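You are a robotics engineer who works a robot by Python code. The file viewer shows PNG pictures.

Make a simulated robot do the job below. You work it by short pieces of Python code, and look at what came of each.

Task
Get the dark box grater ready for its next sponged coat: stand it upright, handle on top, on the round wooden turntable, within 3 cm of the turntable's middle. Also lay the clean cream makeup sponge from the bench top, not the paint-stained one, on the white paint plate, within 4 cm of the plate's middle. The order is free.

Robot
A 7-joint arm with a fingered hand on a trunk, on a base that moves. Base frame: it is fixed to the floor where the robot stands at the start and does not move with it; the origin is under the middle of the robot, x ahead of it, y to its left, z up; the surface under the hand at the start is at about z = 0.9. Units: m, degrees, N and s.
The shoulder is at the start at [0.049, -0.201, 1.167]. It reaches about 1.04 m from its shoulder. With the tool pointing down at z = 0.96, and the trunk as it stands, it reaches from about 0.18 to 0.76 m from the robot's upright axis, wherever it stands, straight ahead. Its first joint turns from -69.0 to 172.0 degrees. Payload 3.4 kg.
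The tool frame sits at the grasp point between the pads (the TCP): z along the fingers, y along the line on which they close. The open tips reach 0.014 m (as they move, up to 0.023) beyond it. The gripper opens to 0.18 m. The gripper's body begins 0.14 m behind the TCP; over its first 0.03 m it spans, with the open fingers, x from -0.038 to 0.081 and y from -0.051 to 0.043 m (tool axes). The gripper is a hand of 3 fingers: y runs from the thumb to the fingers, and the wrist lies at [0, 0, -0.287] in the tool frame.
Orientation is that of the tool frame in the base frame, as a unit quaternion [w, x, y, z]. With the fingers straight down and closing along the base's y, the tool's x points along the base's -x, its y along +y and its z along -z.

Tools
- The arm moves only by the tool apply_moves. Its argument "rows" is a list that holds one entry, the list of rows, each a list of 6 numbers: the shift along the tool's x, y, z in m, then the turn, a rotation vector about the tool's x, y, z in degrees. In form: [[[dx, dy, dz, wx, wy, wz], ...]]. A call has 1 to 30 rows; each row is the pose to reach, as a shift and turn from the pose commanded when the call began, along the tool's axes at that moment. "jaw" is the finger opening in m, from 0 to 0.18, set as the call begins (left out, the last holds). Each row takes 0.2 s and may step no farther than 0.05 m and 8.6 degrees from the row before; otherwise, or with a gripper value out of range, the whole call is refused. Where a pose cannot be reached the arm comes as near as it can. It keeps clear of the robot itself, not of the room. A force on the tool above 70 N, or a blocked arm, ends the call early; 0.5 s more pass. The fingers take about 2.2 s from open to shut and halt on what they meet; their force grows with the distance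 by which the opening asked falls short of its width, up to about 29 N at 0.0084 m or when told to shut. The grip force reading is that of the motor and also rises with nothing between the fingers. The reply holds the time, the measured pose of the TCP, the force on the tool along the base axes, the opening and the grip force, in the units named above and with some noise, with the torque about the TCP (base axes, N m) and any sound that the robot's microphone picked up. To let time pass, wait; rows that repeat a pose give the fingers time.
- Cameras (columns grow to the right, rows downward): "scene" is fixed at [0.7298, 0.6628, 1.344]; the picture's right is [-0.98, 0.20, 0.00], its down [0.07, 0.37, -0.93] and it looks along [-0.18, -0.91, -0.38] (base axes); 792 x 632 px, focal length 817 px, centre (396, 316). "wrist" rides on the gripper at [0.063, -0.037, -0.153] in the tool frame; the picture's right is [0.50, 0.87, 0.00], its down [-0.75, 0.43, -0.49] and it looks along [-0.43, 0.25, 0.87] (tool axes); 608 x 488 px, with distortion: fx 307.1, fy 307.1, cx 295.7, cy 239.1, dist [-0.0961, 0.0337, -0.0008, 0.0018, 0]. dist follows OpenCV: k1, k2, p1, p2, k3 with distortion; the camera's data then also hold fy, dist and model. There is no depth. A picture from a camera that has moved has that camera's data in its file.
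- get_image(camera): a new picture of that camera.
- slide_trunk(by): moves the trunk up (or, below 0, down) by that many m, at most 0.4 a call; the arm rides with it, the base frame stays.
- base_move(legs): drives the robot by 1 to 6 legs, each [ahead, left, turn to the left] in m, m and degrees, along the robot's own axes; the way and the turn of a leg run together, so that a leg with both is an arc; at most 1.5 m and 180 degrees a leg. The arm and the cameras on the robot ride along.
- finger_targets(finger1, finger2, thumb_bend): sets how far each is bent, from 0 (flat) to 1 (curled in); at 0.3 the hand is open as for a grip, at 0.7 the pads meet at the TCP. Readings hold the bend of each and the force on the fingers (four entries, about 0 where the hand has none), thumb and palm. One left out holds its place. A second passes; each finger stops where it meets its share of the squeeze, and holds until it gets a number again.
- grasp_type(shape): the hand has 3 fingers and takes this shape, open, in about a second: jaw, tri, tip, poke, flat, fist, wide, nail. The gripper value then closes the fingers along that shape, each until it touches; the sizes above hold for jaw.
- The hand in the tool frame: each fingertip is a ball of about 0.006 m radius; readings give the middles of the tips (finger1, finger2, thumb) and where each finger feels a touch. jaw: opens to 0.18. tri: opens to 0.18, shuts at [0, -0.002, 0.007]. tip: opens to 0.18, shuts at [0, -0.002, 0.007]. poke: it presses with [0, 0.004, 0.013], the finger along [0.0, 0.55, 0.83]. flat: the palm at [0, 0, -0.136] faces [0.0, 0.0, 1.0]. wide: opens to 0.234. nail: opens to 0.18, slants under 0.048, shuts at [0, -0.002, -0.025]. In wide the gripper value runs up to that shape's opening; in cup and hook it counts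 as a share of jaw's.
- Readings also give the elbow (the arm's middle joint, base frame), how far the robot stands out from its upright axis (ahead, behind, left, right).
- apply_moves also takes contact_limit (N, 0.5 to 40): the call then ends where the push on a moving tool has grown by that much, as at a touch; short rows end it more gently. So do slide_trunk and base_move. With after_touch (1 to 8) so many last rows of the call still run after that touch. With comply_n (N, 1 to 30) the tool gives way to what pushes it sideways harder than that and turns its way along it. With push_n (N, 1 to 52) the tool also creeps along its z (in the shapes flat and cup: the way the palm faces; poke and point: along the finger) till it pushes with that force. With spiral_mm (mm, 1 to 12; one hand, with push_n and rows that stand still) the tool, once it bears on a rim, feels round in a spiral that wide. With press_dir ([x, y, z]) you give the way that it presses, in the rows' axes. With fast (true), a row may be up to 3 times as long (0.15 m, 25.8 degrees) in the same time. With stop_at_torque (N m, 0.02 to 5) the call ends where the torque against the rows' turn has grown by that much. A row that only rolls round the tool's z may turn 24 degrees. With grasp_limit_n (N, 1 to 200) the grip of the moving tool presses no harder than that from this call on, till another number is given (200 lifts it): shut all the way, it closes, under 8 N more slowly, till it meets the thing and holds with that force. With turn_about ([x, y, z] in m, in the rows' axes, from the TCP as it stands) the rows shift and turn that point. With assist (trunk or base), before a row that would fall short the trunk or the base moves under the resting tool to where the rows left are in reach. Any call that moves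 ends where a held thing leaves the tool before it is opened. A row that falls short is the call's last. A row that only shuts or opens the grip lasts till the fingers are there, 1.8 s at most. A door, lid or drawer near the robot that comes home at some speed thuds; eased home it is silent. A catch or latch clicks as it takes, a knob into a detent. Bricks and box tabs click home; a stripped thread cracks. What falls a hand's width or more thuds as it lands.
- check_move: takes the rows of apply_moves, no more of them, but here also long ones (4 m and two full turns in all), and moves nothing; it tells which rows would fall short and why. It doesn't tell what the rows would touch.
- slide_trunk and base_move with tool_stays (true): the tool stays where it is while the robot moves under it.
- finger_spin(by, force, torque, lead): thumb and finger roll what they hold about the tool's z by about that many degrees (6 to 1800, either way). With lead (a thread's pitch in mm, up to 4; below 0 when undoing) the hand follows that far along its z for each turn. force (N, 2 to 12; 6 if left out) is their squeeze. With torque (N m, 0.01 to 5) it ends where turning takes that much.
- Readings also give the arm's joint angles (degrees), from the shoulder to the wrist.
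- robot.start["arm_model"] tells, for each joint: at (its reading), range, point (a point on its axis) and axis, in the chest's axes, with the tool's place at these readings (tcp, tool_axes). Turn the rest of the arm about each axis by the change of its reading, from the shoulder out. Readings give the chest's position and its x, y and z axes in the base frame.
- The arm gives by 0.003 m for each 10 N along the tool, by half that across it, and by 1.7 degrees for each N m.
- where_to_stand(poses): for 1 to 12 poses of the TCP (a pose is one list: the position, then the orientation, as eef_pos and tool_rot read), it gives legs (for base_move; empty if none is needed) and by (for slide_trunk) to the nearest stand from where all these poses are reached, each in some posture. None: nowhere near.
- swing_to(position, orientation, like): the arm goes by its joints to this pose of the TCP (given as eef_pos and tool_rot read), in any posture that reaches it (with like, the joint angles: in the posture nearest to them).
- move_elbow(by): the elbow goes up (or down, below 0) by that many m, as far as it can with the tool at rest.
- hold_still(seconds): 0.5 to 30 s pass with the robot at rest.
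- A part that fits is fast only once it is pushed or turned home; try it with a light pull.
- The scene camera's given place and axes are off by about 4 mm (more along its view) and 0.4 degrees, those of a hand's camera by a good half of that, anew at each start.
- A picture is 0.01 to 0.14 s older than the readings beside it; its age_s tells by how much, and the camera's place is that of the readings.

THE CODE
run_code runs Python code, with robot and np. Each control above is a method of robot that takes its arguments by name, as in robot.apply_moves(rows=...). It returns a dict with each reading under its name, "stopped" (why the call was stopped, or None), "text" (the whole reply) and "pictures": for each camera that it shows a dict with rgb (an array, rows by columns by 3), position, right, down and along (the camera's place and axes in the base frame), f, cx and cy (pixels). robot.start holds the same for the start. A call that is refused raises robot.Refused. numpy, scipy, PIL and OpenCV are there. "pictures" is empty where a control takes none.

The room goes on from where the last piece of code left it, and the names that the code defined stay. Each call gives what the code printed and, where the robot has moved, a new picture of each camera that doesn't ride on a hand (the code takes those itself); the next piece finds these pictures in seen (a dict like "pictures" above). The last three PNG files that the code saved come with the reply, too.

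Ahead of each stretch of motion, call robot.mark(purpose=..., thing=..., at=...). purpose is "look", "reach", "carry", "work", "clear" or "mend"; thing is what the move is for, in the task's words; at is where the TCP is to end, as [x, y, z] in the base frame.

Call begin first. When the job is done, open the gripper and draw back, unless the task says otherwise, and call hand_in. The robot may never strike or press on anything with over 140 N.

Request:
begin()

```text
The code runs in /workdir/runs/start0.
time_s: 0.0
eef_pos: [0.3827, -0.2262, 1.1553]
tool_rot: [-0.001, 0.0, 1.0, 0.001]
wrist_force: [0.0, 0.0, 0.5]
torque: [0.01, 0.01, 0.03]
gripper_width: 0.1799
finger_force: 0.0
shape: jaw
bend: [0.3, 0.3, 0.3]
finger forces: [0.1, 0.1, 0.1, 0.1, 0.0, 0.0]
fingertips: [[0.083, 0.0481, 0.0067], [-0.0824, 0.0479, 0.0061], [0.0001, -0.0957, 0.0069]]
joint angles: [4.5, 143.6, 16.5, 113.1, -35.8, 79.9, 116.8]
elbow: [0.0848, -0.422, 1.4822]
trunk travel left (down, up): [-0.275, 0.267]
robot x, y, heading: [-0.0025, 0.0004, 0.0]
stands out: [0.475, 0.255, 0.237, 0.512]
chest position: [0.031, -0.0045, 1.168]
chest axes: [[0.9952, 0.0004, -0.0978], [0.0, 1.0, 0.0043], [0.0978, -0.0043, 0.9952]]
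at 0 s; pictures: scene
```

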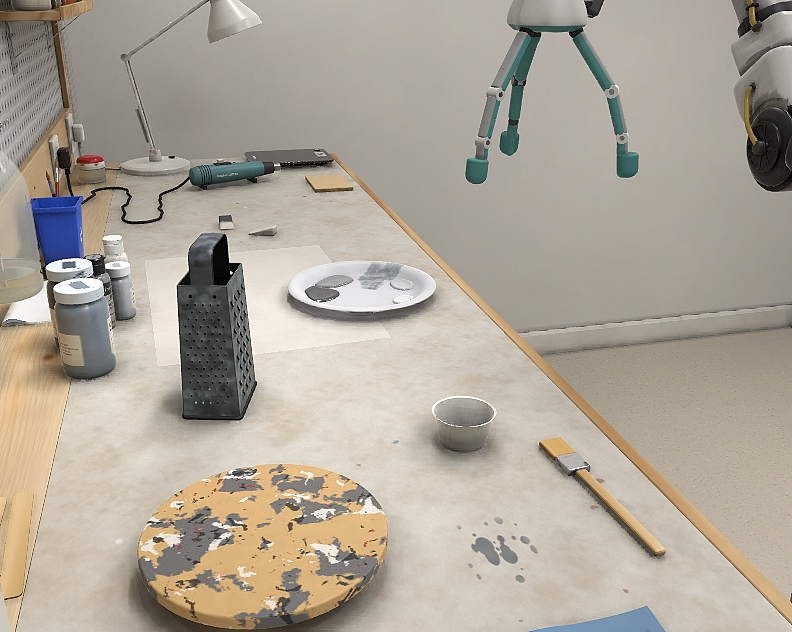

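```python
from PIL import Image
import cv2, json
print({k:v for k,v in robot.start.items() if k not in('pictures','text')})
s=robot.get_image(camera='scene'); w=robot.get_image(camera='wrist')
print(s.keys()); 
S0=s['pictures']['scene']; W0=w['pictures']['wrist']
print({k:v for k,v in S0.items() if k!='rgb'}); print({k:v for k,v in W0.items() if k!='rgb'})
def crop(p,box,sc,name):
    im=Image.fromarray(p['rgb'] if isinstance(p,dict) else p).crop(box); im=im.resize((int(im.width*sc),int(im.height*sc)),Image.BICUBIC); im.save(name)
crop(S0,(0,0,792,632),2,'s.png')
crop(W0,(0,0,608,488),2,'w.png')
crop(S0,(180,180,340,270),7,'sp.png')
```

```text
{'stopped': None, 'time_s': 0.0, 'eef_pos': [0.3827, -0.2262, 1.1553], 'tool_rot': [-0.001, 0.0, 1.0, 0.001], 'wrist_force': [0.0, 0.0, 0.5], 'torque': [0.01, 0.01, 0.03], 'gripper_width': 0.1799, 'finger_force': 0.0, 'shape': 'jaw', 'bend': [0.3, 0.3, 0.3], 'finger forces': [0.1, 0.1, 0.1, 0.1, 0.0, 0.0], 'fingertips': [[0.083, 0.0481, 0.0067], [-0.0824, 0.0479, 0.0061], [0.0001, -0.0957, 0.0069]], 'joint angles': [4.5, 143.6, 16.5, 113.1, -35.8, 79.9, 116.8], 'elbow': [0.0848, -0.422, 1.4822], 'trunk travel left (down, up)': [-0.275, 0.267], 'robot x, y, heading': [-0.0025, 0.0004, 0.0], 'stands out': [0.475, 0.255, 0.237, 0.512], 'chest position': [0.031, -0.0045, 1.168], 'chest axes': [[0.9952, 0.0004, -0.0978], [0.0, 1.0, 0.0043], [0.0978, -0.0043, 0.9952]], 'arm_model': {'at': [4.54, 143.64, 16.48, 113.11, -35.76, 79.86, 116.79], 'range': [[-66.0, 170.0], [-23.0, 147.0], [-147.0, 147.0], [2.0, 144.0], [-164.0, 164.0], [-115.0, 115.0], [-172.0, 172.0]], 'point': [[0.0175, -0.121, 0.0009], [0.0174, -0.1959, 0.0013], [0.0098, -0.2639, 0.0942], [0.0224, -0.4153, 0.319], [0.1338, -0.3796, 0.3354], [0.3196, -0.2136, 0.3101], [0.325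, -0.2139, 0.2553]], 'axis': [[-0.0004, -1.0, 0.0043], [-0.9967, 0.0001, -0.0812], [-0.0656, -0.5894, 0.8052], [-0.3286, 0.7747, 0.5402], [0.8923, 0.4421, -0.0912], [-0.4476, 0.8928, -0.0506], [0.0989, -0.0068, -0.9951]], 'slides': [False, False, False, False, False, False, False], 'tcp': [0.348, -0.2155, 0.0243], 'tool_axes': [[-0.9951, 0.0003, -0.0989], [0.001, 1.0, -0.0067], [0.0989, -0.0068, -0.9951]]}}
dict_keys(['stopped', 'text', 'taken', 'pictures'])
{'position': array([0.7298, 0.6628, 1.344 ]), 'right': array([-0.9805,  0.1967,  0.    ]), 'down': array([ 0.0743,  0.3702, -0.926 ]), 'along': array([-0.1821, -0.9079, -0.3776]), 'f': 817.2, 'cx': 396.0, 'cy': 316.0, 'age_s': 0.113}
{'position': array([ 0.3189, -0.2618,  1.3082]), 'right': array([-0.4996,  0.8662,  0.0024]), 'down': array([0.7545, 0.4338, 0.4926]), 'along': array([ 0.4256,  0.2479, -0.8703]), 'f': 307.1, 'cx': 295.7, 'cy': 239.1, 'fy': 307.1, 'dist': array([-0.0961,  0.0337, -0.0008,  0.0018,  0.    ]), 'model': 'radial', 'age_s': 0.034}
at 0 s; pictures: s.png, w.png, sp.png
```

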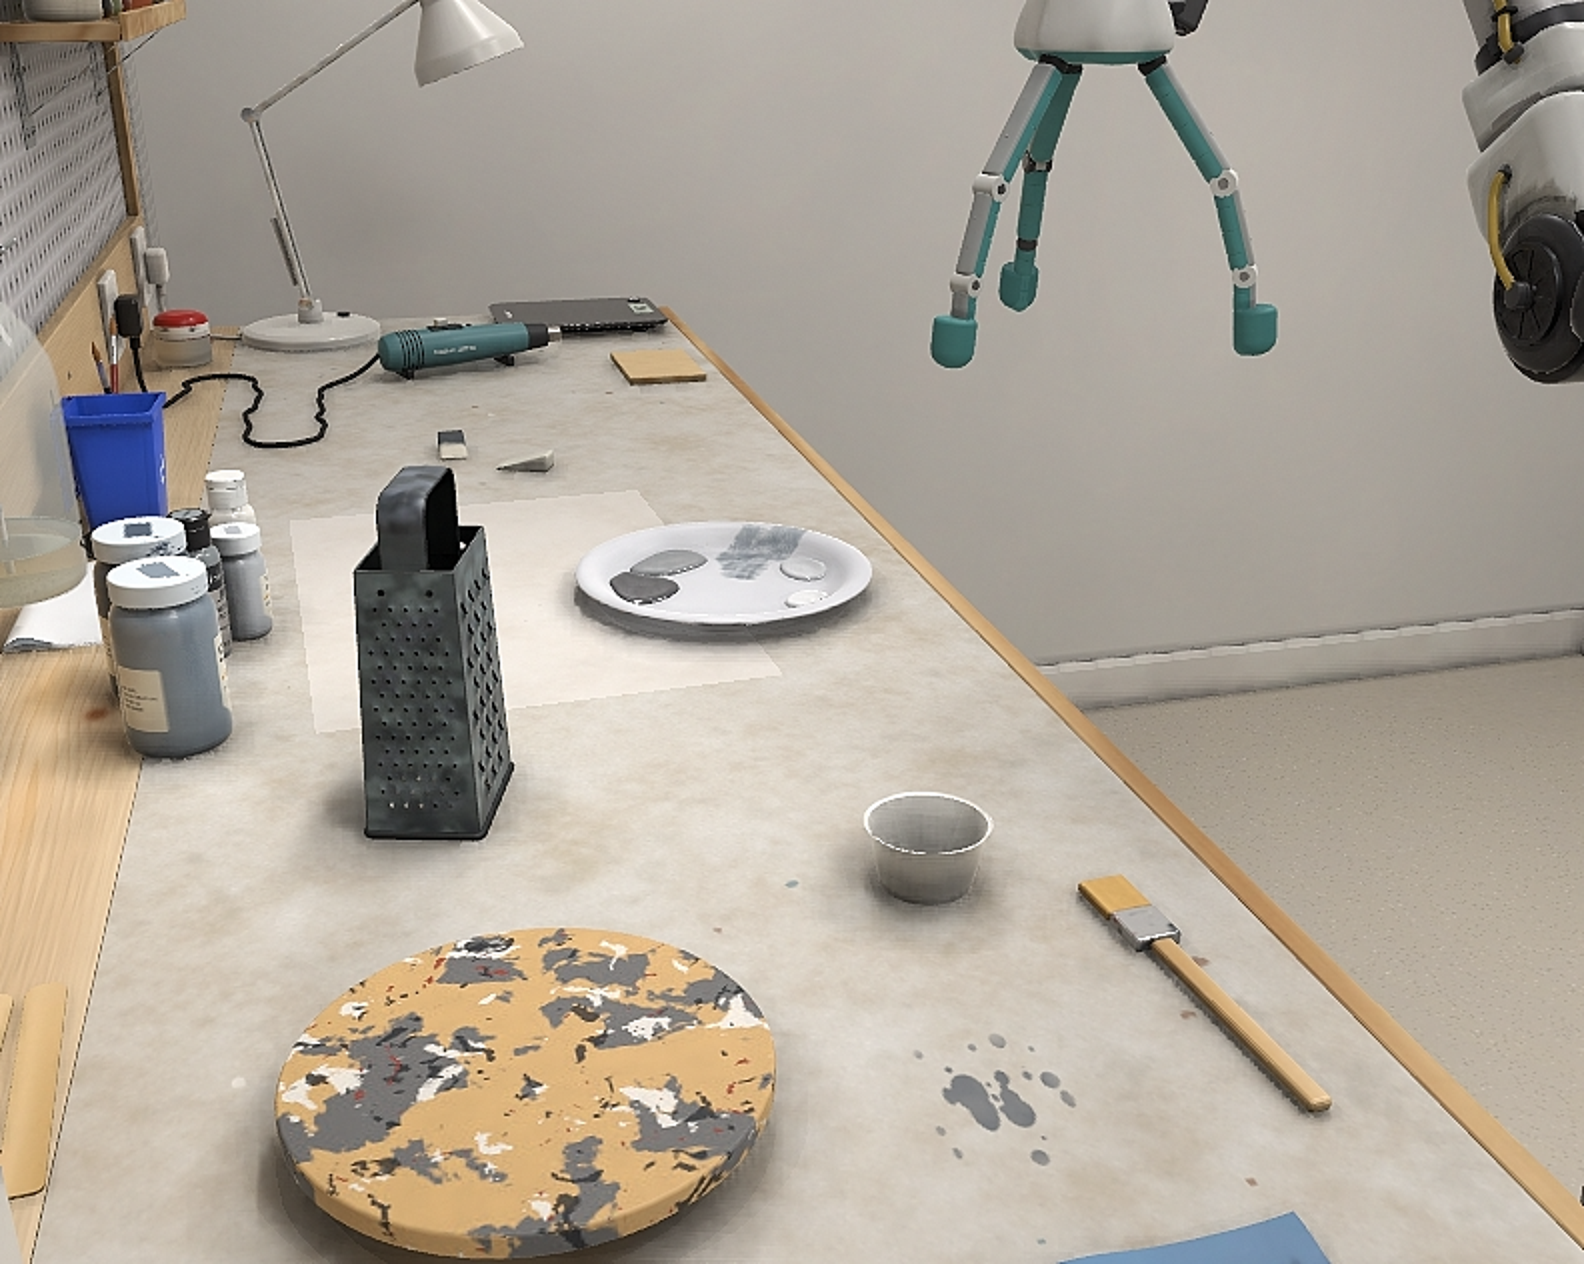

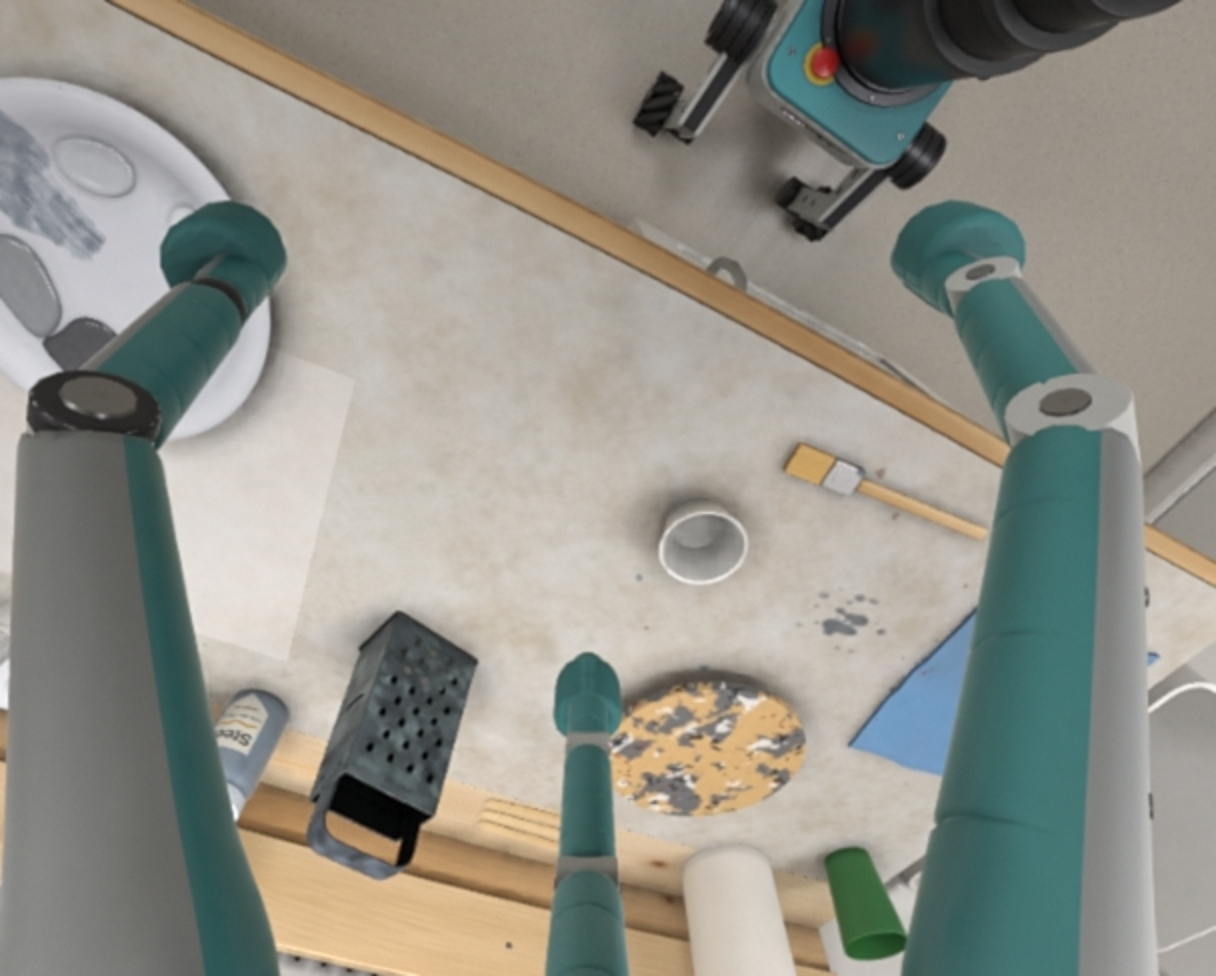

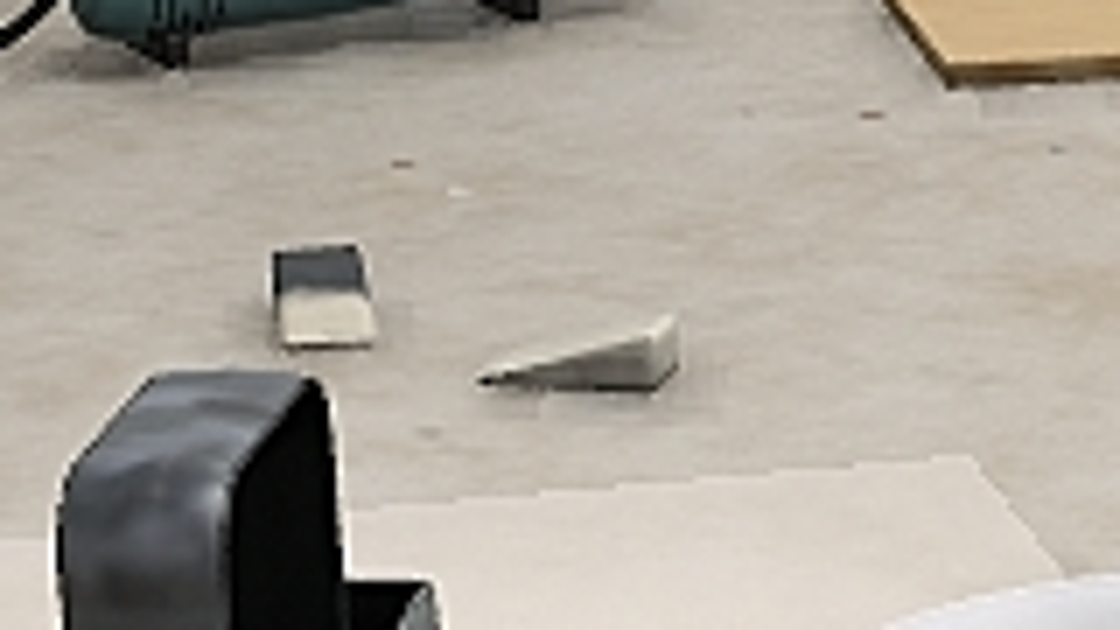

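```python
from scipy.spatial.transform import Rotation as Rot
def ray(p,u,v):
    if 'dist' in p and p.get('dist') is not None:
        K=np.array([[p['f'],0,p['cx']],[0,p.get('fy',p['f']),p['cy']],[0,0,1]])
        x,y=cv2.undistortPointsIter(np.array([[[u,v]]],float),K,np.array(p['dist'],float),None,None,(3,100,1e-9))[0,0]
    else: x=(u-p['cx'])/p['f']; y=(v-p['cy'])/p['f']
    d=np.array(p['along'])+x*np.array(p['right'])+y*np.array(p['down'])
    return np.array(p['position'],float),d/np.linalg.norm(d)
def onz(p,u,v,z):
    o,d=ray(p,u,v); return o+d*(z-o[2])/d[2]
def tri(*obs):
    A=np.zeros((3,3));b=np.zeros(3);rs=[]
    for p,u,v in obs:
        o,d=ray(p,u,v);M=np.eye(3)-np.outer(d,d);A+=M;b+=M@o;rs.append((M,o))
    X=np.linalg.solve(A,b); return X,[round(float(np.linalg.norm(M@(X-o))),4) for M,o in rs]
def proj(p,X):
    X=np.atleast_2d(X)-np.array(p['position']); c=np.stack([X@p['right'],X@p['down'],X@p['along']],1)
    x=c[:,0]/c[:,2];y=c[:,1]/c[:,2]
    if p.get('dist') is not None:
        k1,k2,p1,p2,k3=p['dist'];r2=x*x+y*y;f=1+k1*r2+k2*r2*r2+k3*r2**3
        x,y=x*f+2*p1*x*y+p2*(r2+2*x*x),y*f+p1*(r2+2*y*y)+2*p2*x*y
    return np.stack([p['f']*x+p['cx'],p.get('fy',p['f'])*y+p['cy']],1)
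np.set_printoptions(precision=4,suppress=True)
print('spot',tri((S0,396,441.5),(W0,319.5,288.7)))
print('paper corner',tri((S0,390.5,337.5),(W0,177,189.5)))
print('paper corner2',tri((S0,157.5,366),(W0,144,330)))
print('brush tip corner',tri((S0,539,443),(W0,392,235)))
print('cup',tri((S0,464,411.5),(W0,351.5,273)))
print('grater base near',tri((S0,242,419),(W0,239,330.5)))
print('grater base far',tri((S0,257,384),(W0,199.5,306)))
crop(S0,(150,215,290,435),5,'a.png'); crop(W0,(140,290,260,450),7,'b.png'); crop(W0,(290,320,420,420),7,'c.png')
```

```text
spot (array([ 0.5831, -0.063 ,  0.9   ]), [0.0012, 0.0012])
paper corner (array([ 0.5359, -0.3336,  0.8975]), [0.0019, 0.0019])
paper corner2 (array([ 0.8393, -0.2977,  0.8996]), [0.0022, 0.0022])
brush tip corner (array([ 0.4395, -0.0246,  0.9041]), [0.0019, 0.0019])
cup (array([ 0.5129, -0.0534,  0.9331]), [0.0016, 0.0016])
grater base near (array([ 0.7401, -0.14  ,  0.9017]), [0.0007, 0.0007])
grater base far (array([ 0.7209, -0.2253,  0.9006]), [0.0, 0.0])
at 0 s; pictures: a.png, b.png, c.png
```

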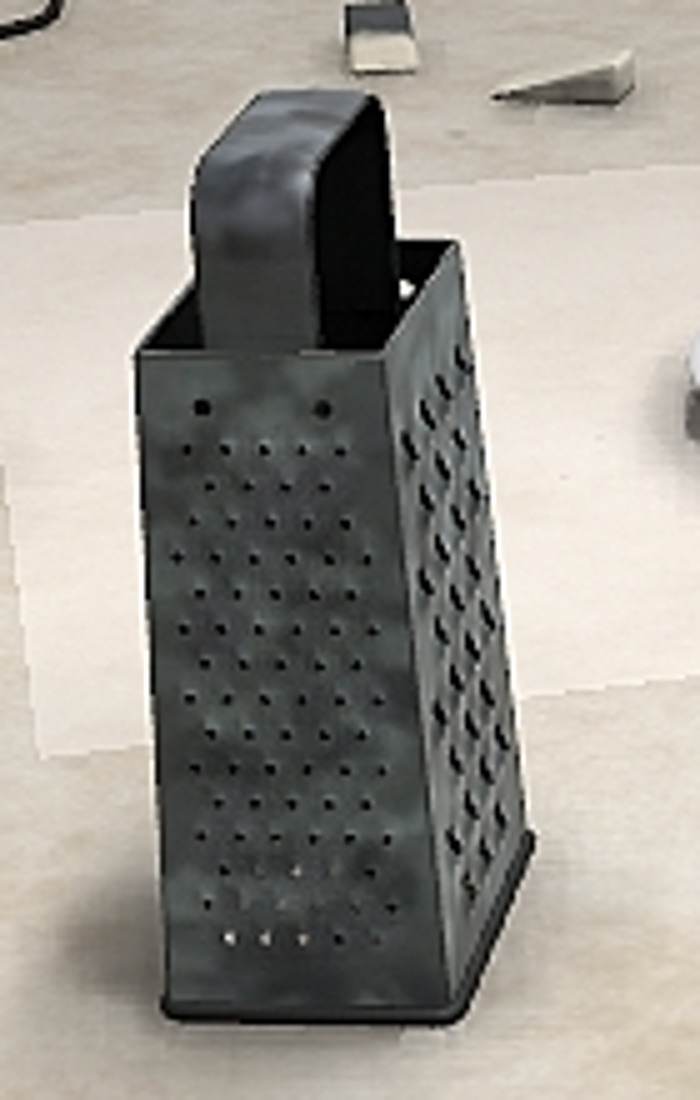

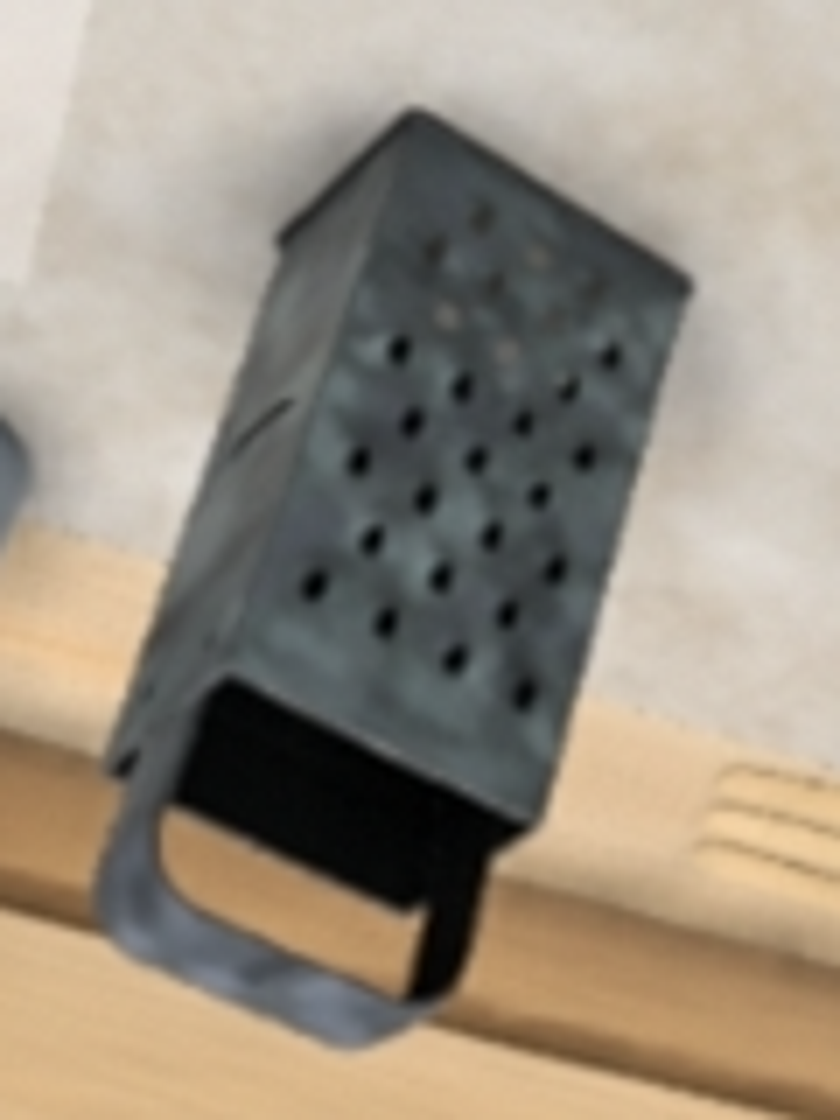

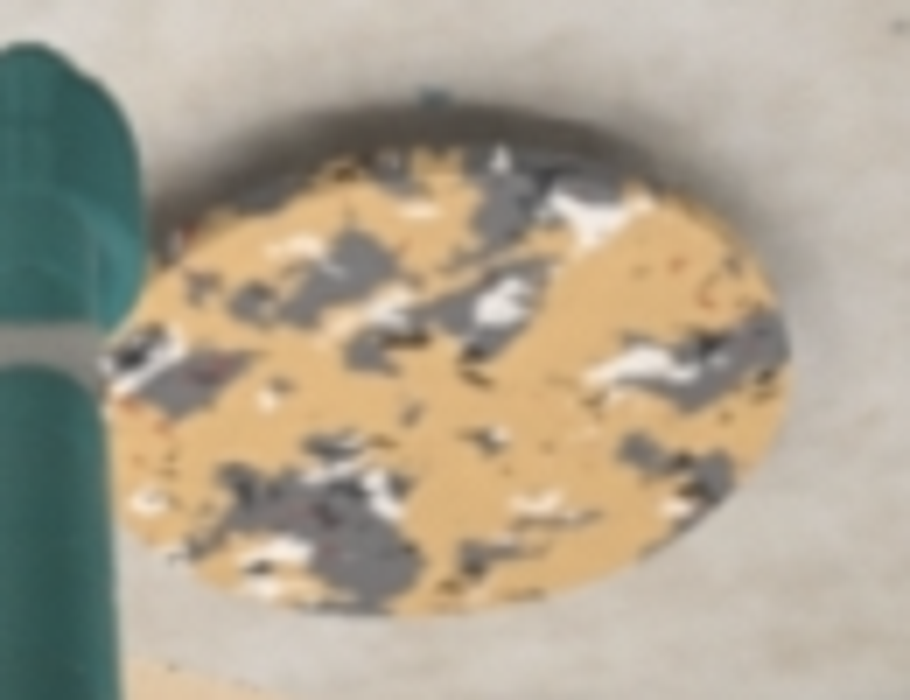

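```python
A=lambda x,y:(S0,150+x/5-.5,215+y/5-.5)
B=lambda x,y:(W0,140+x/7-.5,290+y/7-.5)
C=lambda x,y:(W0,290+x/7-.5,320+y/7-.5)
S2=lambda x,y:(S0,x/2-.5,y/2-.5)
W2=lambda x,y:(W0,x/2-.5,y/2-.5)
print('top near -x',tri(A(385,352),B(540,822)))
print('top far -x',tri(A(457,241),B(230,675)))
zt=tri(A(385,352),B(540,822))[0][2]
print('top near +x',onz(*A(137,352),zt), 'far +x',onz(*B(108,772),zt))
print('base', onz(*A(163,1010),.903),onz(*A(463,1015),.903),onz(*A(535,842),.903), onz(*B(280,243),.903),onz(*B(415,108),.903),onz(*B(692,288),.903))
print('handle far -x corner', tri(A(378,100),B(168,880)))
print('handle near -x corner', tri(A(322,165),B(440,1000)))
for z in (1.08,1.09,1.1):
    print(z,[onz(*A(*q),z) for q in [(262,92),(372,95),(205,160),(322,160)]])
# turntable
print('tt features',tri(S2(529,1086),C(487,438)),tri(S2(646,1027),C(503,302)),tri(S2(487,946),C(137,354)),tri(S2(490,1143),C(535,502)), tri(S2(656,1100),C(635,365)))
from scipy.optimize import least_squares
def fitc(P):
    r=least_squares(lambda q:np.hypot(P[:,0]-q[0],P[:,1]-q[1])-q[2],[*P[:,:2].mean(0),.1]);return r.x,np.abs(r.fun).max()
for z in(.925,.93,.935,.94):
    print(z,fitc(np.array([onz(*S2(*q),z) for q in [(277,1100),(300,1034),(360,978),(450,938),(550,927),(650,944),(730,985),(772,1040),(770,1095),(730,1160),(640,1212),(520,1234),(400,1224),(320,1184)]])))
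for z in(.915,.92,.925):
    print('plate',z,fitc(np.array([onz(*S2(*q),z) for q in [(576,577),(600,549),(660,528),(730,521),(800,528),(850,547),(872,572),(850,600),(790,618),(720,622),(650,614),(600,598)]])), fitc(np.array([onz(*W2(*q),z) for q in [(30,78),(100,91),(170,133),(225,190),(271,320),(255,385),(215,428),(175,441)]])))
D=lambda x,y:(S0,180+x/7-.5,180+y/7-.5)
print('sponge',[onz(*D(*q),.9) for q in [(478,384),(655,392),(680,365)]])
print('stained',[onz(*D(*q),.9) for q in [(282,348),(375,346)]])
```

```text
top near -x (array([ 0.7447, -0.1492,  1.0541]), [0.0013, 0.0013])
top far -x (array([ 0.7287, -0.2208,  1.0544]), [0.0006, 0.0006])
top near +x [ 0.7958 -0.1625  1.0541] far +x [ 0.7747 -0.2325  1.0541]
base [ 0.8049 -0.1572  0.903 ] [ 0.7403 -0.142   0.903 ] [ 0.7214 -0.2234  0.903 ] [ 0.7804 -0.2422  0.903 ] [ 0.7169 -0.2275  0.903 ] [ 0.7388 -0.1412  0.903 ]
handle far -x corner (array([ 0.7432, -0.2171,  1.0886]), [0.0009, 0.0009])
handle near -x corner (array([ 0.7539, -0.1592,  1.091 ]), [0.0023, 0.0023])
1.08 [array([ 0.7701, -0.2614,  1.08  ]), array([ 0.7455, -0.254 ,  1.08  ]), array([ 0.7812, -0.2107,  1.08  ]), array([ 0.7564, -0.2058,  1.08  ])]
1.09 [array([ 0.7685, -0.2264,  1.09  ]), array([ 0.7449, -0.2193,  1.09  ]), array([ 0.7792, -0.1777,  1.09  ]), array([ 0.7554, -0.1729,  1.09  ])]
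1.1 [array([ 0.767 , -0.1914,  1.1   ]), array([ 0.7443, -0.1846,  1.1   ]), array([ 0.7773, -0.1446,  1.1   ]), array([ 0.7544, -0.14  ,  1.1   ])]
tt features (array([0.7264, 0.1182, 0.93  ]), [0.0017, 0.0017]) (array([0.6762, 0.0869, 0.9293]), [0.0014, 0.0014]) (array([0.7411, 0.0116, 0.93  ]), [0.0006, 0.0006]) (array([0.7433, 0.1489, 0.93  ]), [0.0008, 0.0008]) (array([0.6787, 0.1351, 0.9297]), [0.0004, 0.0004])
0.925 (array([0.7271, 0.0933, 0.1013]), np.float64(0.0039504508884169315))
0.93 (array([0.7271, 0.1001, 0.1001]), np.float64(0.0039033094702059234))
0.935 (array([0.7272, 0.1069, 0.0989]), np.float64(0.0038561680529296954))
0.94 (array([0.7272, 0.1137, 0.0977]), np.float64(0.0038090266327316658))
plate 0.915 (array([ 0.547 , -0.5088,  0.1126]), np.float64(0.004151794193145139)) (array([ 0.5458, -0.5037,  0.1148]), np.float64(0.0008429067121502043))
plate 0.92 (array([ 0.5492, -0.4952,  0.1113]), np.float64(0.004103404984609246)) (array([ 0.5429, -0.5006,  0.1133]), np.float64(0.0008321881630841133))
plate 0.925 (array([ 0.5513, -0.4815,  0.11  ]), np.float64(0.004055015775675394)) (array([ 0.54  , -0.4975,  0.1118]), np.float64(0.0008214696135169924))
sponge [array([ 0.7116, -0.8643,  0.9   ]), array([ 0.6648, -0.8472,  0.9   ]), array([ 0.6565, -0.872 ,  0.9   ])]
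stained [array([ 0.7639, -0.9106,  0.9   ]), array([ 0.7385, -0.9076,  0.9   ])]
at 0 s; pictures: none, as the robot has not moved
```

```python
from PIL import ImageDraw
def Rq(q): return Rot.from_quat([q[1],q[2],q[3],q[0]])
def qR(R): 
    q=R.as_quat(); return [float(q[3]),float(q[0]),float(q[1]),float(q[2])]
def down(yaw): return Rot.from_euler('z',yaw,degrees=True)*Rot.from_euler('y',180,degrees=True)
def overlay(p,pts,box,sc,name,col='red'):
    im=Image.fromarray(p['rgb']).crop(box); im=im.resize((int(im.width*sc),int(im.height*sc)),Image.BICUBIC); d=ImageDraw.Draw(im)
    if len(pts):
      for u,v in proj(p,np.array(pts)):
        x=(u+.5-box[0])*sc;y=(v+.5-box[1])*sc; d.ellipse([x-3,y-3,x+3,y+3],outline=col,width=2)
    im.save(name)
st=robot.start
tips=np.array(st['eef_pos'])+Rq(st['tool_rot']).apply(st['fingertips'])
overlay(S0,tips,(450,0,660,200),5,'a.png'); overlay(W0,tips,(0,0,608,488),2,'b.png')
print('edge',[onz(*W2(*q),.9) for q in [(190,0),(700,290),(1000,442)]],[onz(*S2(*q),.9) for q in [(670,308),(1584,1212)]])
print('wheels',[onz(*W2(*q),.04) for q in [(640,125),(690,140),(782,195),(812,238)]], 'drawer handle',[onz(*W2(725,258),z) for z in (.5,.6,.7,.8)])
print('back board foot',[onz(*W2(*q),.9) for q in [(260,790),(660,880)]], 'roll',onz(*W2(730,848),.9),'green',onz(*W2(848,850),.9))
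print('jar',onz(*S2(180,755),.9),'lamp',onz(*S2(310,338),.9))
for q in [(0,24),(125,24),(190,5)]:
    o,d=ray(*S2(*q)); print([o+d*(x-o[0])/d[0] for x in (.85,.9,.95,1.0)])
G=np.array([.761,-.192,1.085]); T=np.array([.727,.100,1.115])
Rg=down(76.8)
print(robot.where_to_stand(poses=[[*G,*qR(Rg)],[*(G+[0,0,.07]),*qR(Rg)],[*T,*qR(Rg)],[*(T+[0,0,.08]),*qR(Rg)]])['text'])
Rs=down(-19)
print(robot.where_to_stand(poses=[[.68,-.866,.915,*qR(Rs)],[.68,-.866,1.02,*qR(Rs)],[.545,-.502,.92,*qR(Rs)]])['text'])
```

```text
edge [array([ 0.3657, -0.4925,  0.9   ]), array([ 0.3598, -0.1557,  0.9   ]), array([0.3349, 0.1086, 0.9   ])] [array([ 0.4473, -1.6237,  0.9   ]), array([0.3332, 0.234 , 0.9   ])]
wheels [array([ 0.2515, -0.1975,  0.04  ]), array([ 0.226 , -0.1045,  0.04  ]), array([0.2148, 0.1013, 0.04  ]), array([0.2473, 0.2018, 0.04  ])] drawer handle [array([ 0.3501, -0.0471,  0.5   ]), array([ 0.3462, -0.0736,  0.6   ]), array([ 0.3424, -0.1002,  0.7   ]), array([ 0.3385, -0.1268,  0.8   ])]
back board foot [array([ 1.064 , -0.2718,  0.9   ]), array([0.9908, 0.2268, 0.9   ])] roll [0.8848 0.2597 0.9   ] green [0.8206 0.3956 0.9   ]
jar [ 0.9198 -0.2854  0.9   ] lamp [ 0.9286 -1.5161  0.9   ]
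[array([0.85  , 0.147 , 1.3293]), array([ 0.9   , -0.0676,  1.3232]), array([ 0.95  , -0.2822,  1.317 ]), array([ 1.    , -0.4967,  1.3109])]
[array([ 0.85  , -0.0461,  1.3235]), array([ 0.9  , -0.341,  1.315]), array([ 0.95  , -0.6359,  1.3065]), array([ 1.    , -0.9308,  1.2979])]
[array([ 0.85  , -0.2303,  1.3267]), array([ 0.9   , -0.6018,  1.3195]), array([ 0.95  , -0.9734,  1.3122]), array([ 1.    , -1.3449,  1.305 ])]
legs: [[0.0, 0.0, 60.0]]
by: 0.1
legs: [[0.15, -0.375, 0.0]]
by: 0.0
at 0 s; pictures: scene, a.png, b.png
```

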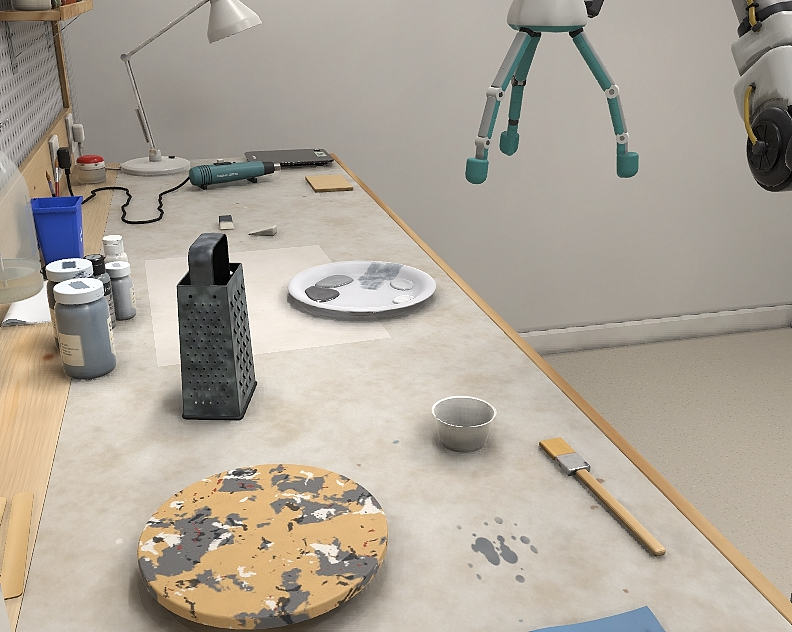

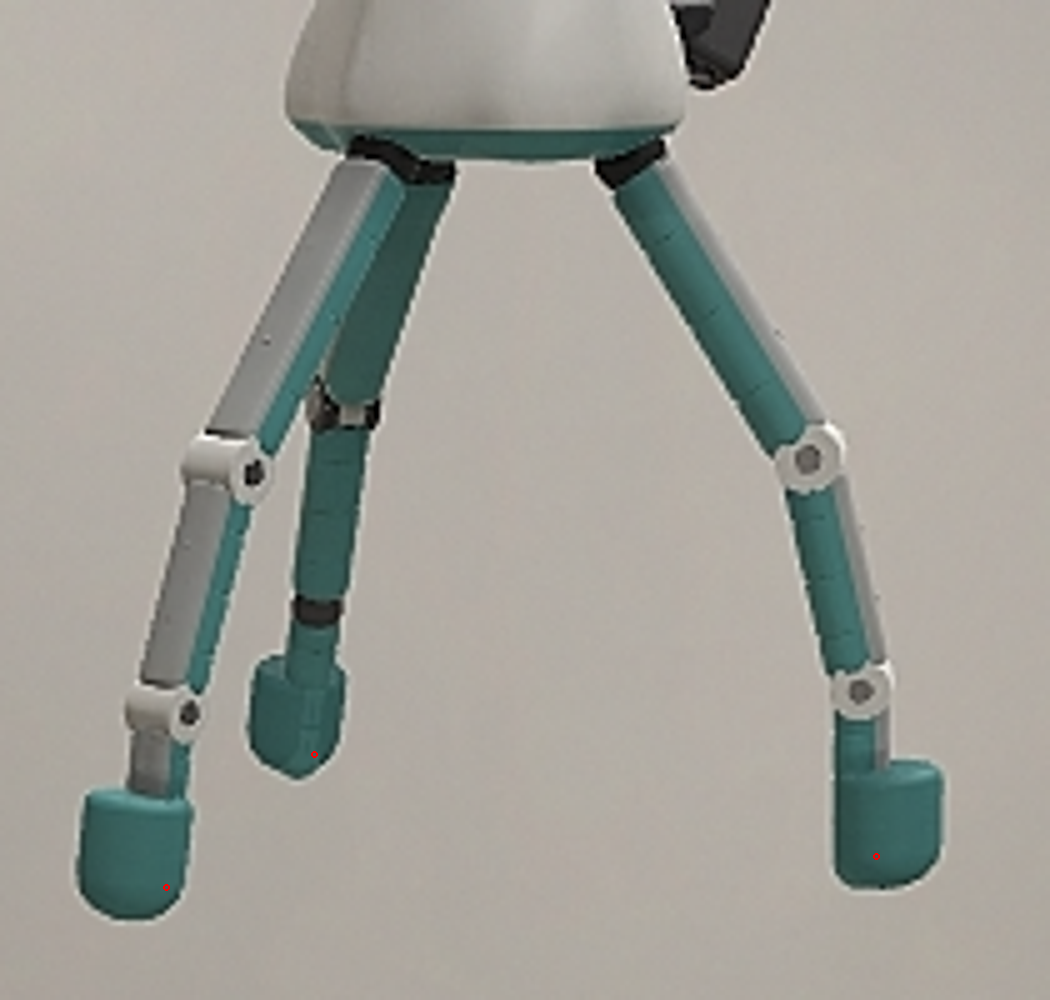

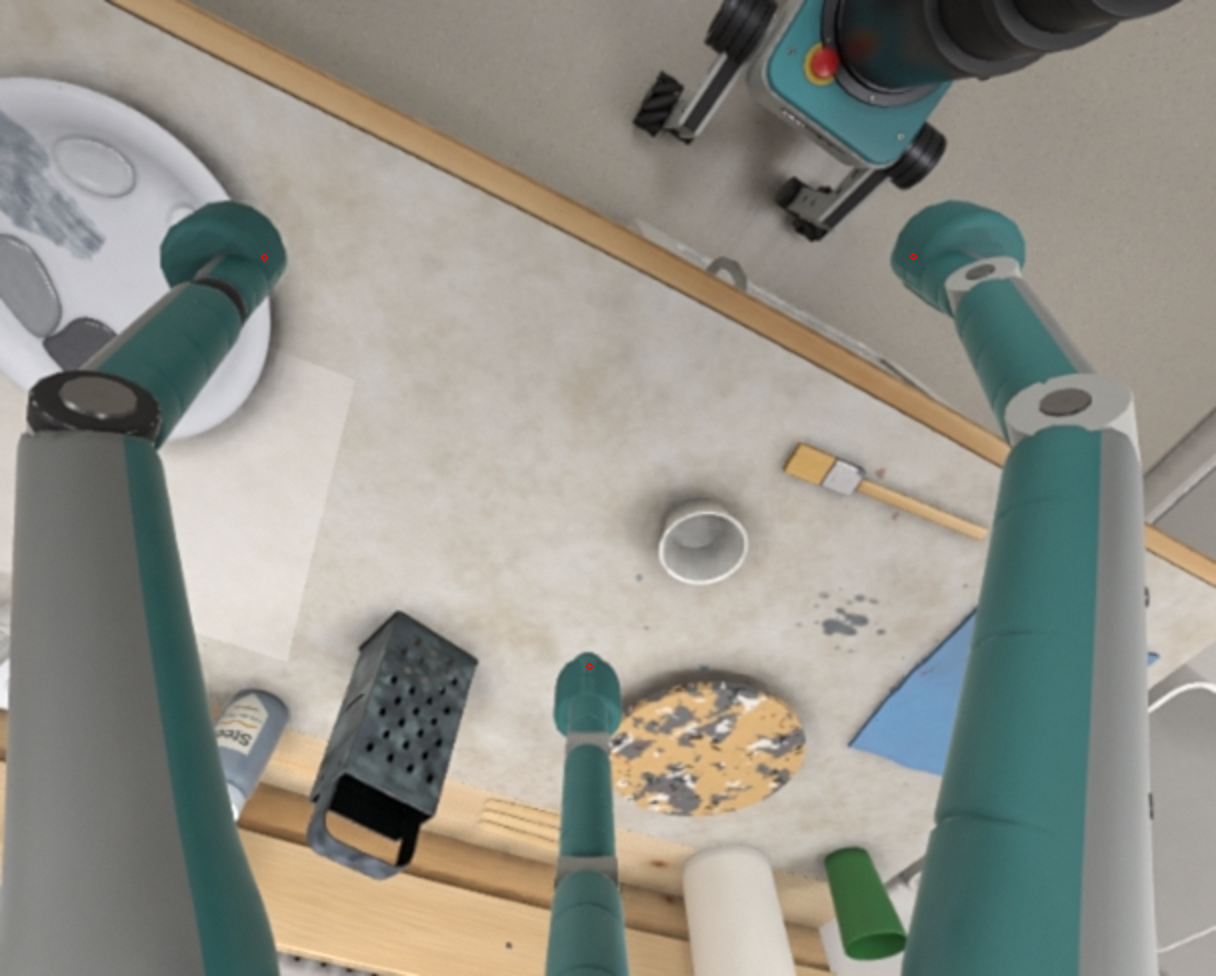

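```python
def rowto(p0,R0,p,R):
    return [*map(float,R0.inv().apply(np.array(p)-p0)),*map(float,(R0.inv()*R).as_rotvec(degrees=True))]
p0=np.array(st['eef_pos']);R0=Rq(st['tool_rot'])
for P in (G+[0,0,.06],G,T+[0,0,.04],T):
    print(robot.check_move(rows=[[rowto(p0,R0,P,Rg)]])['text'])
am=st['arm_model']
def fk(q):
    R=Rot.identity();t=np.zeros(3);pts=[]
    for a,pt,ax,qq in zip(am['at'],am['point'],am['axis'],q):
        pt=np.array(pt);ax=np.array(ax)/np.linalg.norm(ax)
        pts.append(R.apply(pt)+t)
        Ri=Rot.from_rotvec(ax*np.radians(qq-a)); t=t+R.apply(pt-Ri.apply(pt)); R=R*Ri
    return R.apply(am['tcp'])+t, R*Rot.from_matrix(np.array(am['tool_axes']).T),pts
lo,hi=np.array(am['range']).T
def ik(P,R,base=(0,0,0),dz=0,q0=None):
    Rb=Rot.from_euler('z',base[2],degrees=True)
    Rc=Rb*Rot.from_matrix(np.array(st['chest axes']).T); pc=Rb.apply(st['chest position'])+[base[0],base[1],dz]
    q0=np.array(am['at']) if q0 is None else q0
    def f(q):
        p,r,_=fk(q); return np.r_[(Rc.apply(p)+pc-P)*100,((Rc*r)*R.inv()).as_rotvec()*30,(q-q0)*.0005]
    r=least_squares(f,np.clip(q0,lo+1,hi-1),bounds=(lo,hi)); return r.x.round(0),np.linalg.norm(r.fun[:3]).round(2)
for base,dz in [((0,0,0),.15),((.05,.1,0),0.1),((.05,.15,0),.15),((0,.1,25),.15),((0,.05,25),.1),((0,0,30),.15)]:
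    print(base,dz,[ik(P,Rg,base,dz) for P in (G+[0,0,.06],T+[0,0,.05])])
crop(W0,(260,0,520,240),4,'a.png')
print([onz(*S2(*q),.9) for q in [(668,308),(900,532),(1100,730),(1584,1207)]])
```

```text
would fall short: row 1 (row 1: joint 2 at its end (1 is at the shoulder); short by 0.126 m and 25.0 degrees; the last pose is in reach with the trunk moved by 0.05 m; with assist the robot looks for a place from which the rows are in reach)
fingertips at the last pose, as now bent (base frame): [[0.694, -0.26, 1.14], [0.732, -0.098, 1.14], [0.853, -0.212, 1.14]]
would fall short: row 1 (row 1: joint 2 at its end (1 is at the shoulder); short by 0.11 m and 22.0 degrees; another posture of the arm reaches the last pose; with assist the robot looks for a place from which the rows are in reach)
fingertips at the last pose, as now bent (base frame): [[0.694, -0.26, 1.08], [0.732, -0.099, 1.08], [0.853, -0.212, 1.08]]
would fall short: row 1 (row 1: joint 2 at its end (1 is at the shoulder); short by 0.284 m and 46.0 degrees; no clear posture reaches the last pose from here; it does with the base 0.1 m ahead and 0.0 to the left and the trunk moved by 0.15; it does with the tool turned by [-7.0, -29.0, 0.0] degrees about the base axes; with assist the robot looks for a place from which the rows are in reach)
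fingertips at the last pose, as now bent (base frame): [[0.66, 0.032, 1.149], [0.698, 0.194, 1.149], [0.819, 0.08, 1.15]]
would fall short: row 1 (row 1: joint 2 at its end (1 is at the shoulder); short by 0.281 m and 45.0 degrees; no clear posture reaches the last pose from here; it does with the base 0.1 m ahead and 0.0 to the left; it does with the tool turned by [-7.0, -29.0, 0.0] degrees about the base axes; with assist the robot looks for a place from which the rows are in reach)
fingertips at the last pose, as now bent (base frame): [[0.66, 0.032, 1.109], [0.698, 0.193, 1.109], [0.819, 0.08, 1.11]]
(0, 0, 0) 0.15 [(array([-66., 147.,  70.,  56., -71.,  83.,  34.]), np.float64(3.96)), (array([-66., 147.,  77.,  83., -72.,  67.,  61.]), np.float64(13.22))]
(0.05, 0.1, 0) 0.1 [(array([-65., 147.,  73.,  44., -75.,  98.,  23.]), np.float64(0.0)), (array([-66., 147.,  85.,  78., -74.,  85.,  59.]), np.float64(7.28))]
(0.05, 0.15, 0) 0.15 [(array([-57., 147.,  41.,  46., -51.,  84.,  15.]), np.float64(0.0)), (array([-66., 147.,  79.,  76., -74.,  84.,  55.]), np.float64(4.99))]
(0, 0.1, 25) 0.15 [(array([-34., 126.,  11.,  58., -48.,  79.,  19.]), np.float64(0.0)), (array([-44., 147.,  27.,  66., -43.,  77.,  46.]), np.float64(0.0))]
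(0, 0.05, 25) 0.1 [(array([-33., 131.,  13.,  58., -46.,  83.,  22.]), np.float64(0.0)), (array([-53., 147.,  54.,  55., -59.,  92.,  53.]), np.float64(0.0))]
(0, 0, 30) 0.15 [(array([-30., 127.,  11.,  66., -50.,  78.,  30.]), np.float64(0.0)), (array([-51., 147.,  42.,  60., -52.,  82.,  55.]), np.float64(0.0))]
[array([ 0.4501, -1.6243,  0.9   ]), array([ 0.3821, -0.6093,  0.9   ]), array([ 0.3584, -0.2086,  0.9   ]), array([0.3315, 0.2315, 0.9   ])]
at 0 s; pictures: scene, a.png
```

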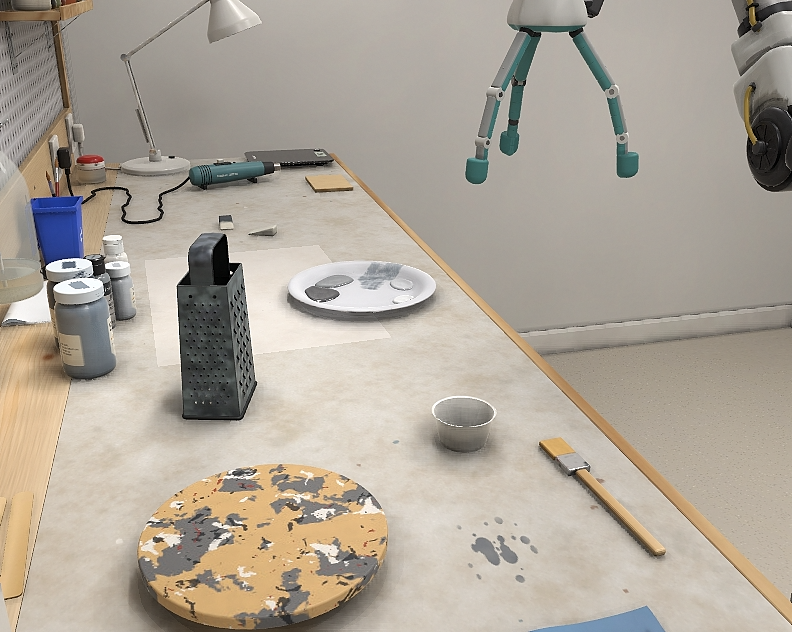

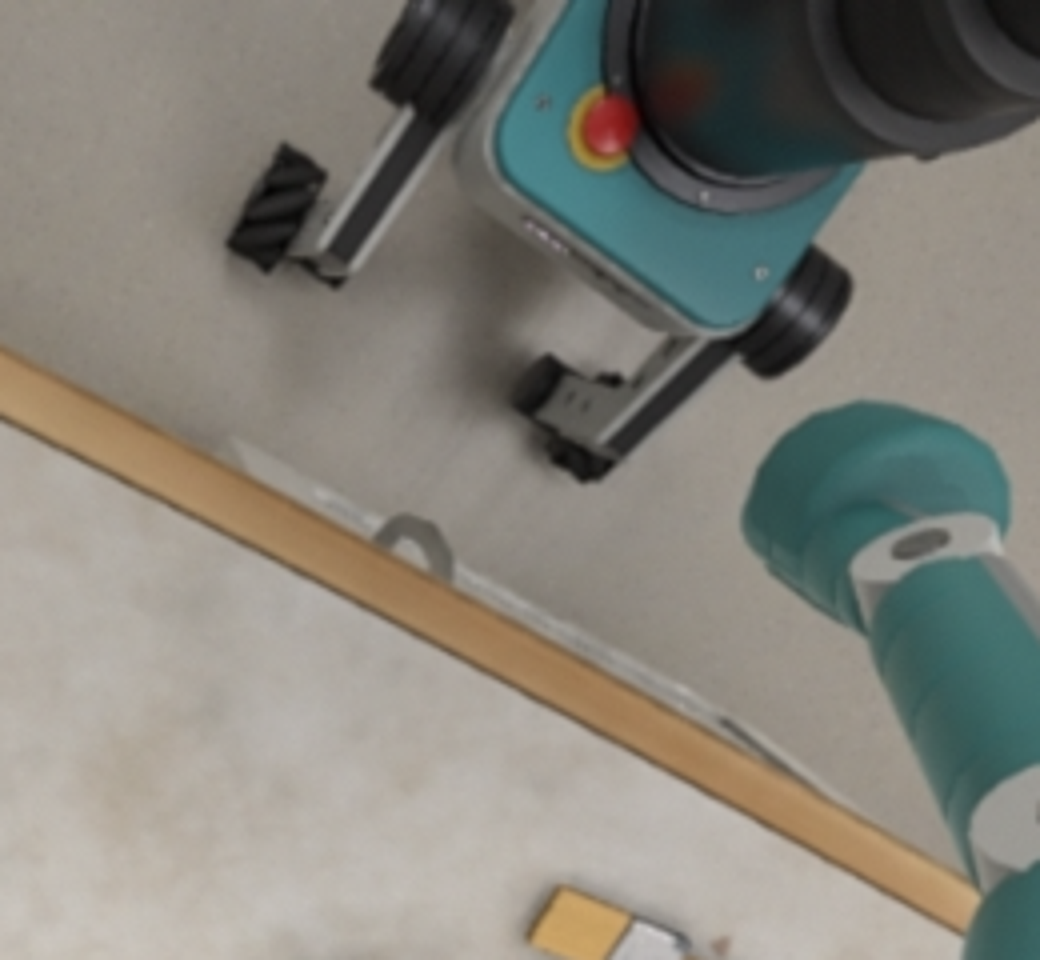

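```python
E=lambda x,y:(W0,260+x/4-.5,y/4-.5)
for z in (0,.1,.3): print(z,[onz(*E(*q),z) for q in [(232,436),(405,515),(685,688),(850,810)]])
print('wheel',[onz(*E(*q),z) for q,z in [((226,245),.04),((283,143),.04),((268,272),.04),((585,482),.04)]])
for base,dz in [((0,0,40),0),((-.01,.04,40),0),((-.01,0.0,50),0),((-.01,.04,40),0.1),((0,.08,35),.1)]:
    print(base,dz,[ik(P,Rg,base,dz) for P in (G+[0,0,.06],T+[0,0,.06])])
for base in [(0.02,-.5,40),(0.03,-.55,30),(0.05,-.5,20),(0.08,-.45,0)]:
    print(base,[ik(np.array(P),Rs,base,0) for P in ([.68,-.866,.91],[.545,-.502,.93])])
```

```text
0 [array([ 0.3958, -0.1137,  0.    ]), array([0.3712, 0.0807, 0.    ]), array([0.362 , 0.4577, 0.    ]), array([0.3713, 0.7302, 0.    ])]
0.1 [array([ 0.3899, -0.125 ,  0.1   ]), array([0.3672, 0.0545, 0.1   ]), array([0.3587, 0.4027, 0.1   ]), array([0.3673, 0.6544, 0.1   ])]
0.3 [array([ 0.3782, -0.1476,  0.3   ]), array([0.3592, 0.0022, 0.3   ]), array([0.3521, 0.2927, 0.3   ]), array([0.3593, 0.5027, 0.3   ])]
wheel [array([ 0.2544, -0.2107,  0.04  ]), array([ 0.1592, -0.21  ,  0.04  ]), array([ 0.2541, -0.1655,  0.04  ]), array([0.2513, 0.2063, 0.04  ])]
(0, 0, 40) 0 [(array([ -7., 124.,   1.,  58., -55.,  97.,  27.]), np.float64(0.0)), (array([-30., 147.,  19.,  54., -37.,  93.,  47.]), np.float64(0.0))]
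(-0.01, 0.04, 40) 0 [(array([ -7., 123.,  -2.,  53., -55.,  98.,  21.]), np.float64(0.0)), (array([-28., 144.,  17.,  55., -39.,  94.,  45.]), np.float64(0.0))]
(-0.01, 0.0, 50) 0 [(array([ 15., 121., -19.,  58., -60.,  99.,  26.]), np.float64(0.0)), (array([-20., 136.,  11.,  59., -44.,  95.,  50.]), np.float64(0.0))]
(-0.01, 0.04, 40) 0.1 [(array([ -4., 116.,  -6.,  63., -59.,  88.,  26.]), np.float64(0.0)), (array([-30., 139.,  16.,  67., -43.,  82.,  49.]), np.float64(0.0))]
(0, 0.08, 35) 0.1 [(array([-11., 118.,  -1.,  61., -57.,  87.,  22.]), np.float64(0.0)), (array([-31., 140.,  18.,  68., -43.,  82.,  47.]), np.float64(0.0))]
(0.02, -0.5, 40) [(array([ 17., 128., -62.,  87., -41.,  56., 105.]), np.float64(0.0)), (array([ -9., 146., -16., 121., -42.,  42., 157.]), np.float64(0.0))]
(0.03, -0.55, 30) [(array([  0., 123., -32.,  90., -50.,  59., 119.]), np.float64(0.0)), (array([-27., 147.,  15., 113., -49.,  50., 171.]), np.float64(0.0))]
(0.05, -0.5, 20) [(array([-13., 122., -14.,  86., -53.,  63., 117.]), np.float64(0.0)), (array([-31., 147.,  25., 113., -54.,  53., 171.]), np.float64(0.0))]
(0.08, -0.45, 0) [(array([-39., 139.,   8.,  77., -40.,  60., 107.]), np.float64(0.0)), (array([-56., 147.,  61., 106., -69.,  72., 172.]), np.float64(0.57))]
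at 0 s; pictures: none, as the robot has not moved
```

```python
def show(r):
    print({k:r[k] for k in ('stopped','time_s','eef_pos','tool_rot','wrist_force','torque','gripper_width','finger_force','finger forces','fingertips','joint angles','elbow','robot x, y, heading') if k in r})
robot.mark(purpose='reach',thing='dark box grater',at=[0.761,-0.192,1.088])
r=robot.base_move(legs=[[0.0,0.035,45]])
print(r['text'])
W1=robot.get_image(camera='wrist')['pictures']['wrist']; crop(W1,(0,0,608,488),2,'w.png')
p0=np.array(r['eef_pos']);R0=Rq(r['tool_rot'])
print(robot.check_move(rows=[[rowto(p0,R0,P,Rg) for P in (G+[0,0,.06],G,G+[0,0,.07],T+[0,0,.04],T)]])['text'])
```

```text
time_s: 2.7
eef_pos: [0.4174, 0.1433, 1.1549]
tool_rot: [-0.002, -0.383, 0.924, 0.001]
wrist_force: [0.2, 0.1, 0.1]
torque: [0.0, 0.02, 0.02]
gripper_width: 0.1799
finger_force: 0.1
shape: jaw
bend: [0.3, 0.3, 0.3]
finger forces: [0.0, 0.0, 0.0, 0.1, 0.0, 0.0]
fingertips: [[0.083, 0.0481, 0.0067], [-0.0824, 0.0479, 0.0061], [0.0001, -0.0957, 0.0069]]
joint angles: [4.5, 143.5, 16.4, 113.1, -35.8, 79.9, 116.7]
elbow: [0.3467, -0.2051, 1.4807]
trunk travel left (down, up): [-0.275, 0.267]
robot x, y, heading: [-0.0135, 0.0297, 44.9]
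stands out: [0.475, 0.275, 0.27, 0.512]
chest position: [0.0129, 0.0519, 1.1694]
chest axes: [[0.7027, 0.7047, -0.0979], [-0.7079, 0.7063, 0.0042], [0.0722, 0.0664, 0.9952]]
every row is in reach
fingertips at the last pose, as now bent (base frame): [[0.659, 0.03, 1.11], [0.697, 0.192, 1.11], [0.819, 0.078, 1.11]]
at 3 s; pictures: scene, w.png
```

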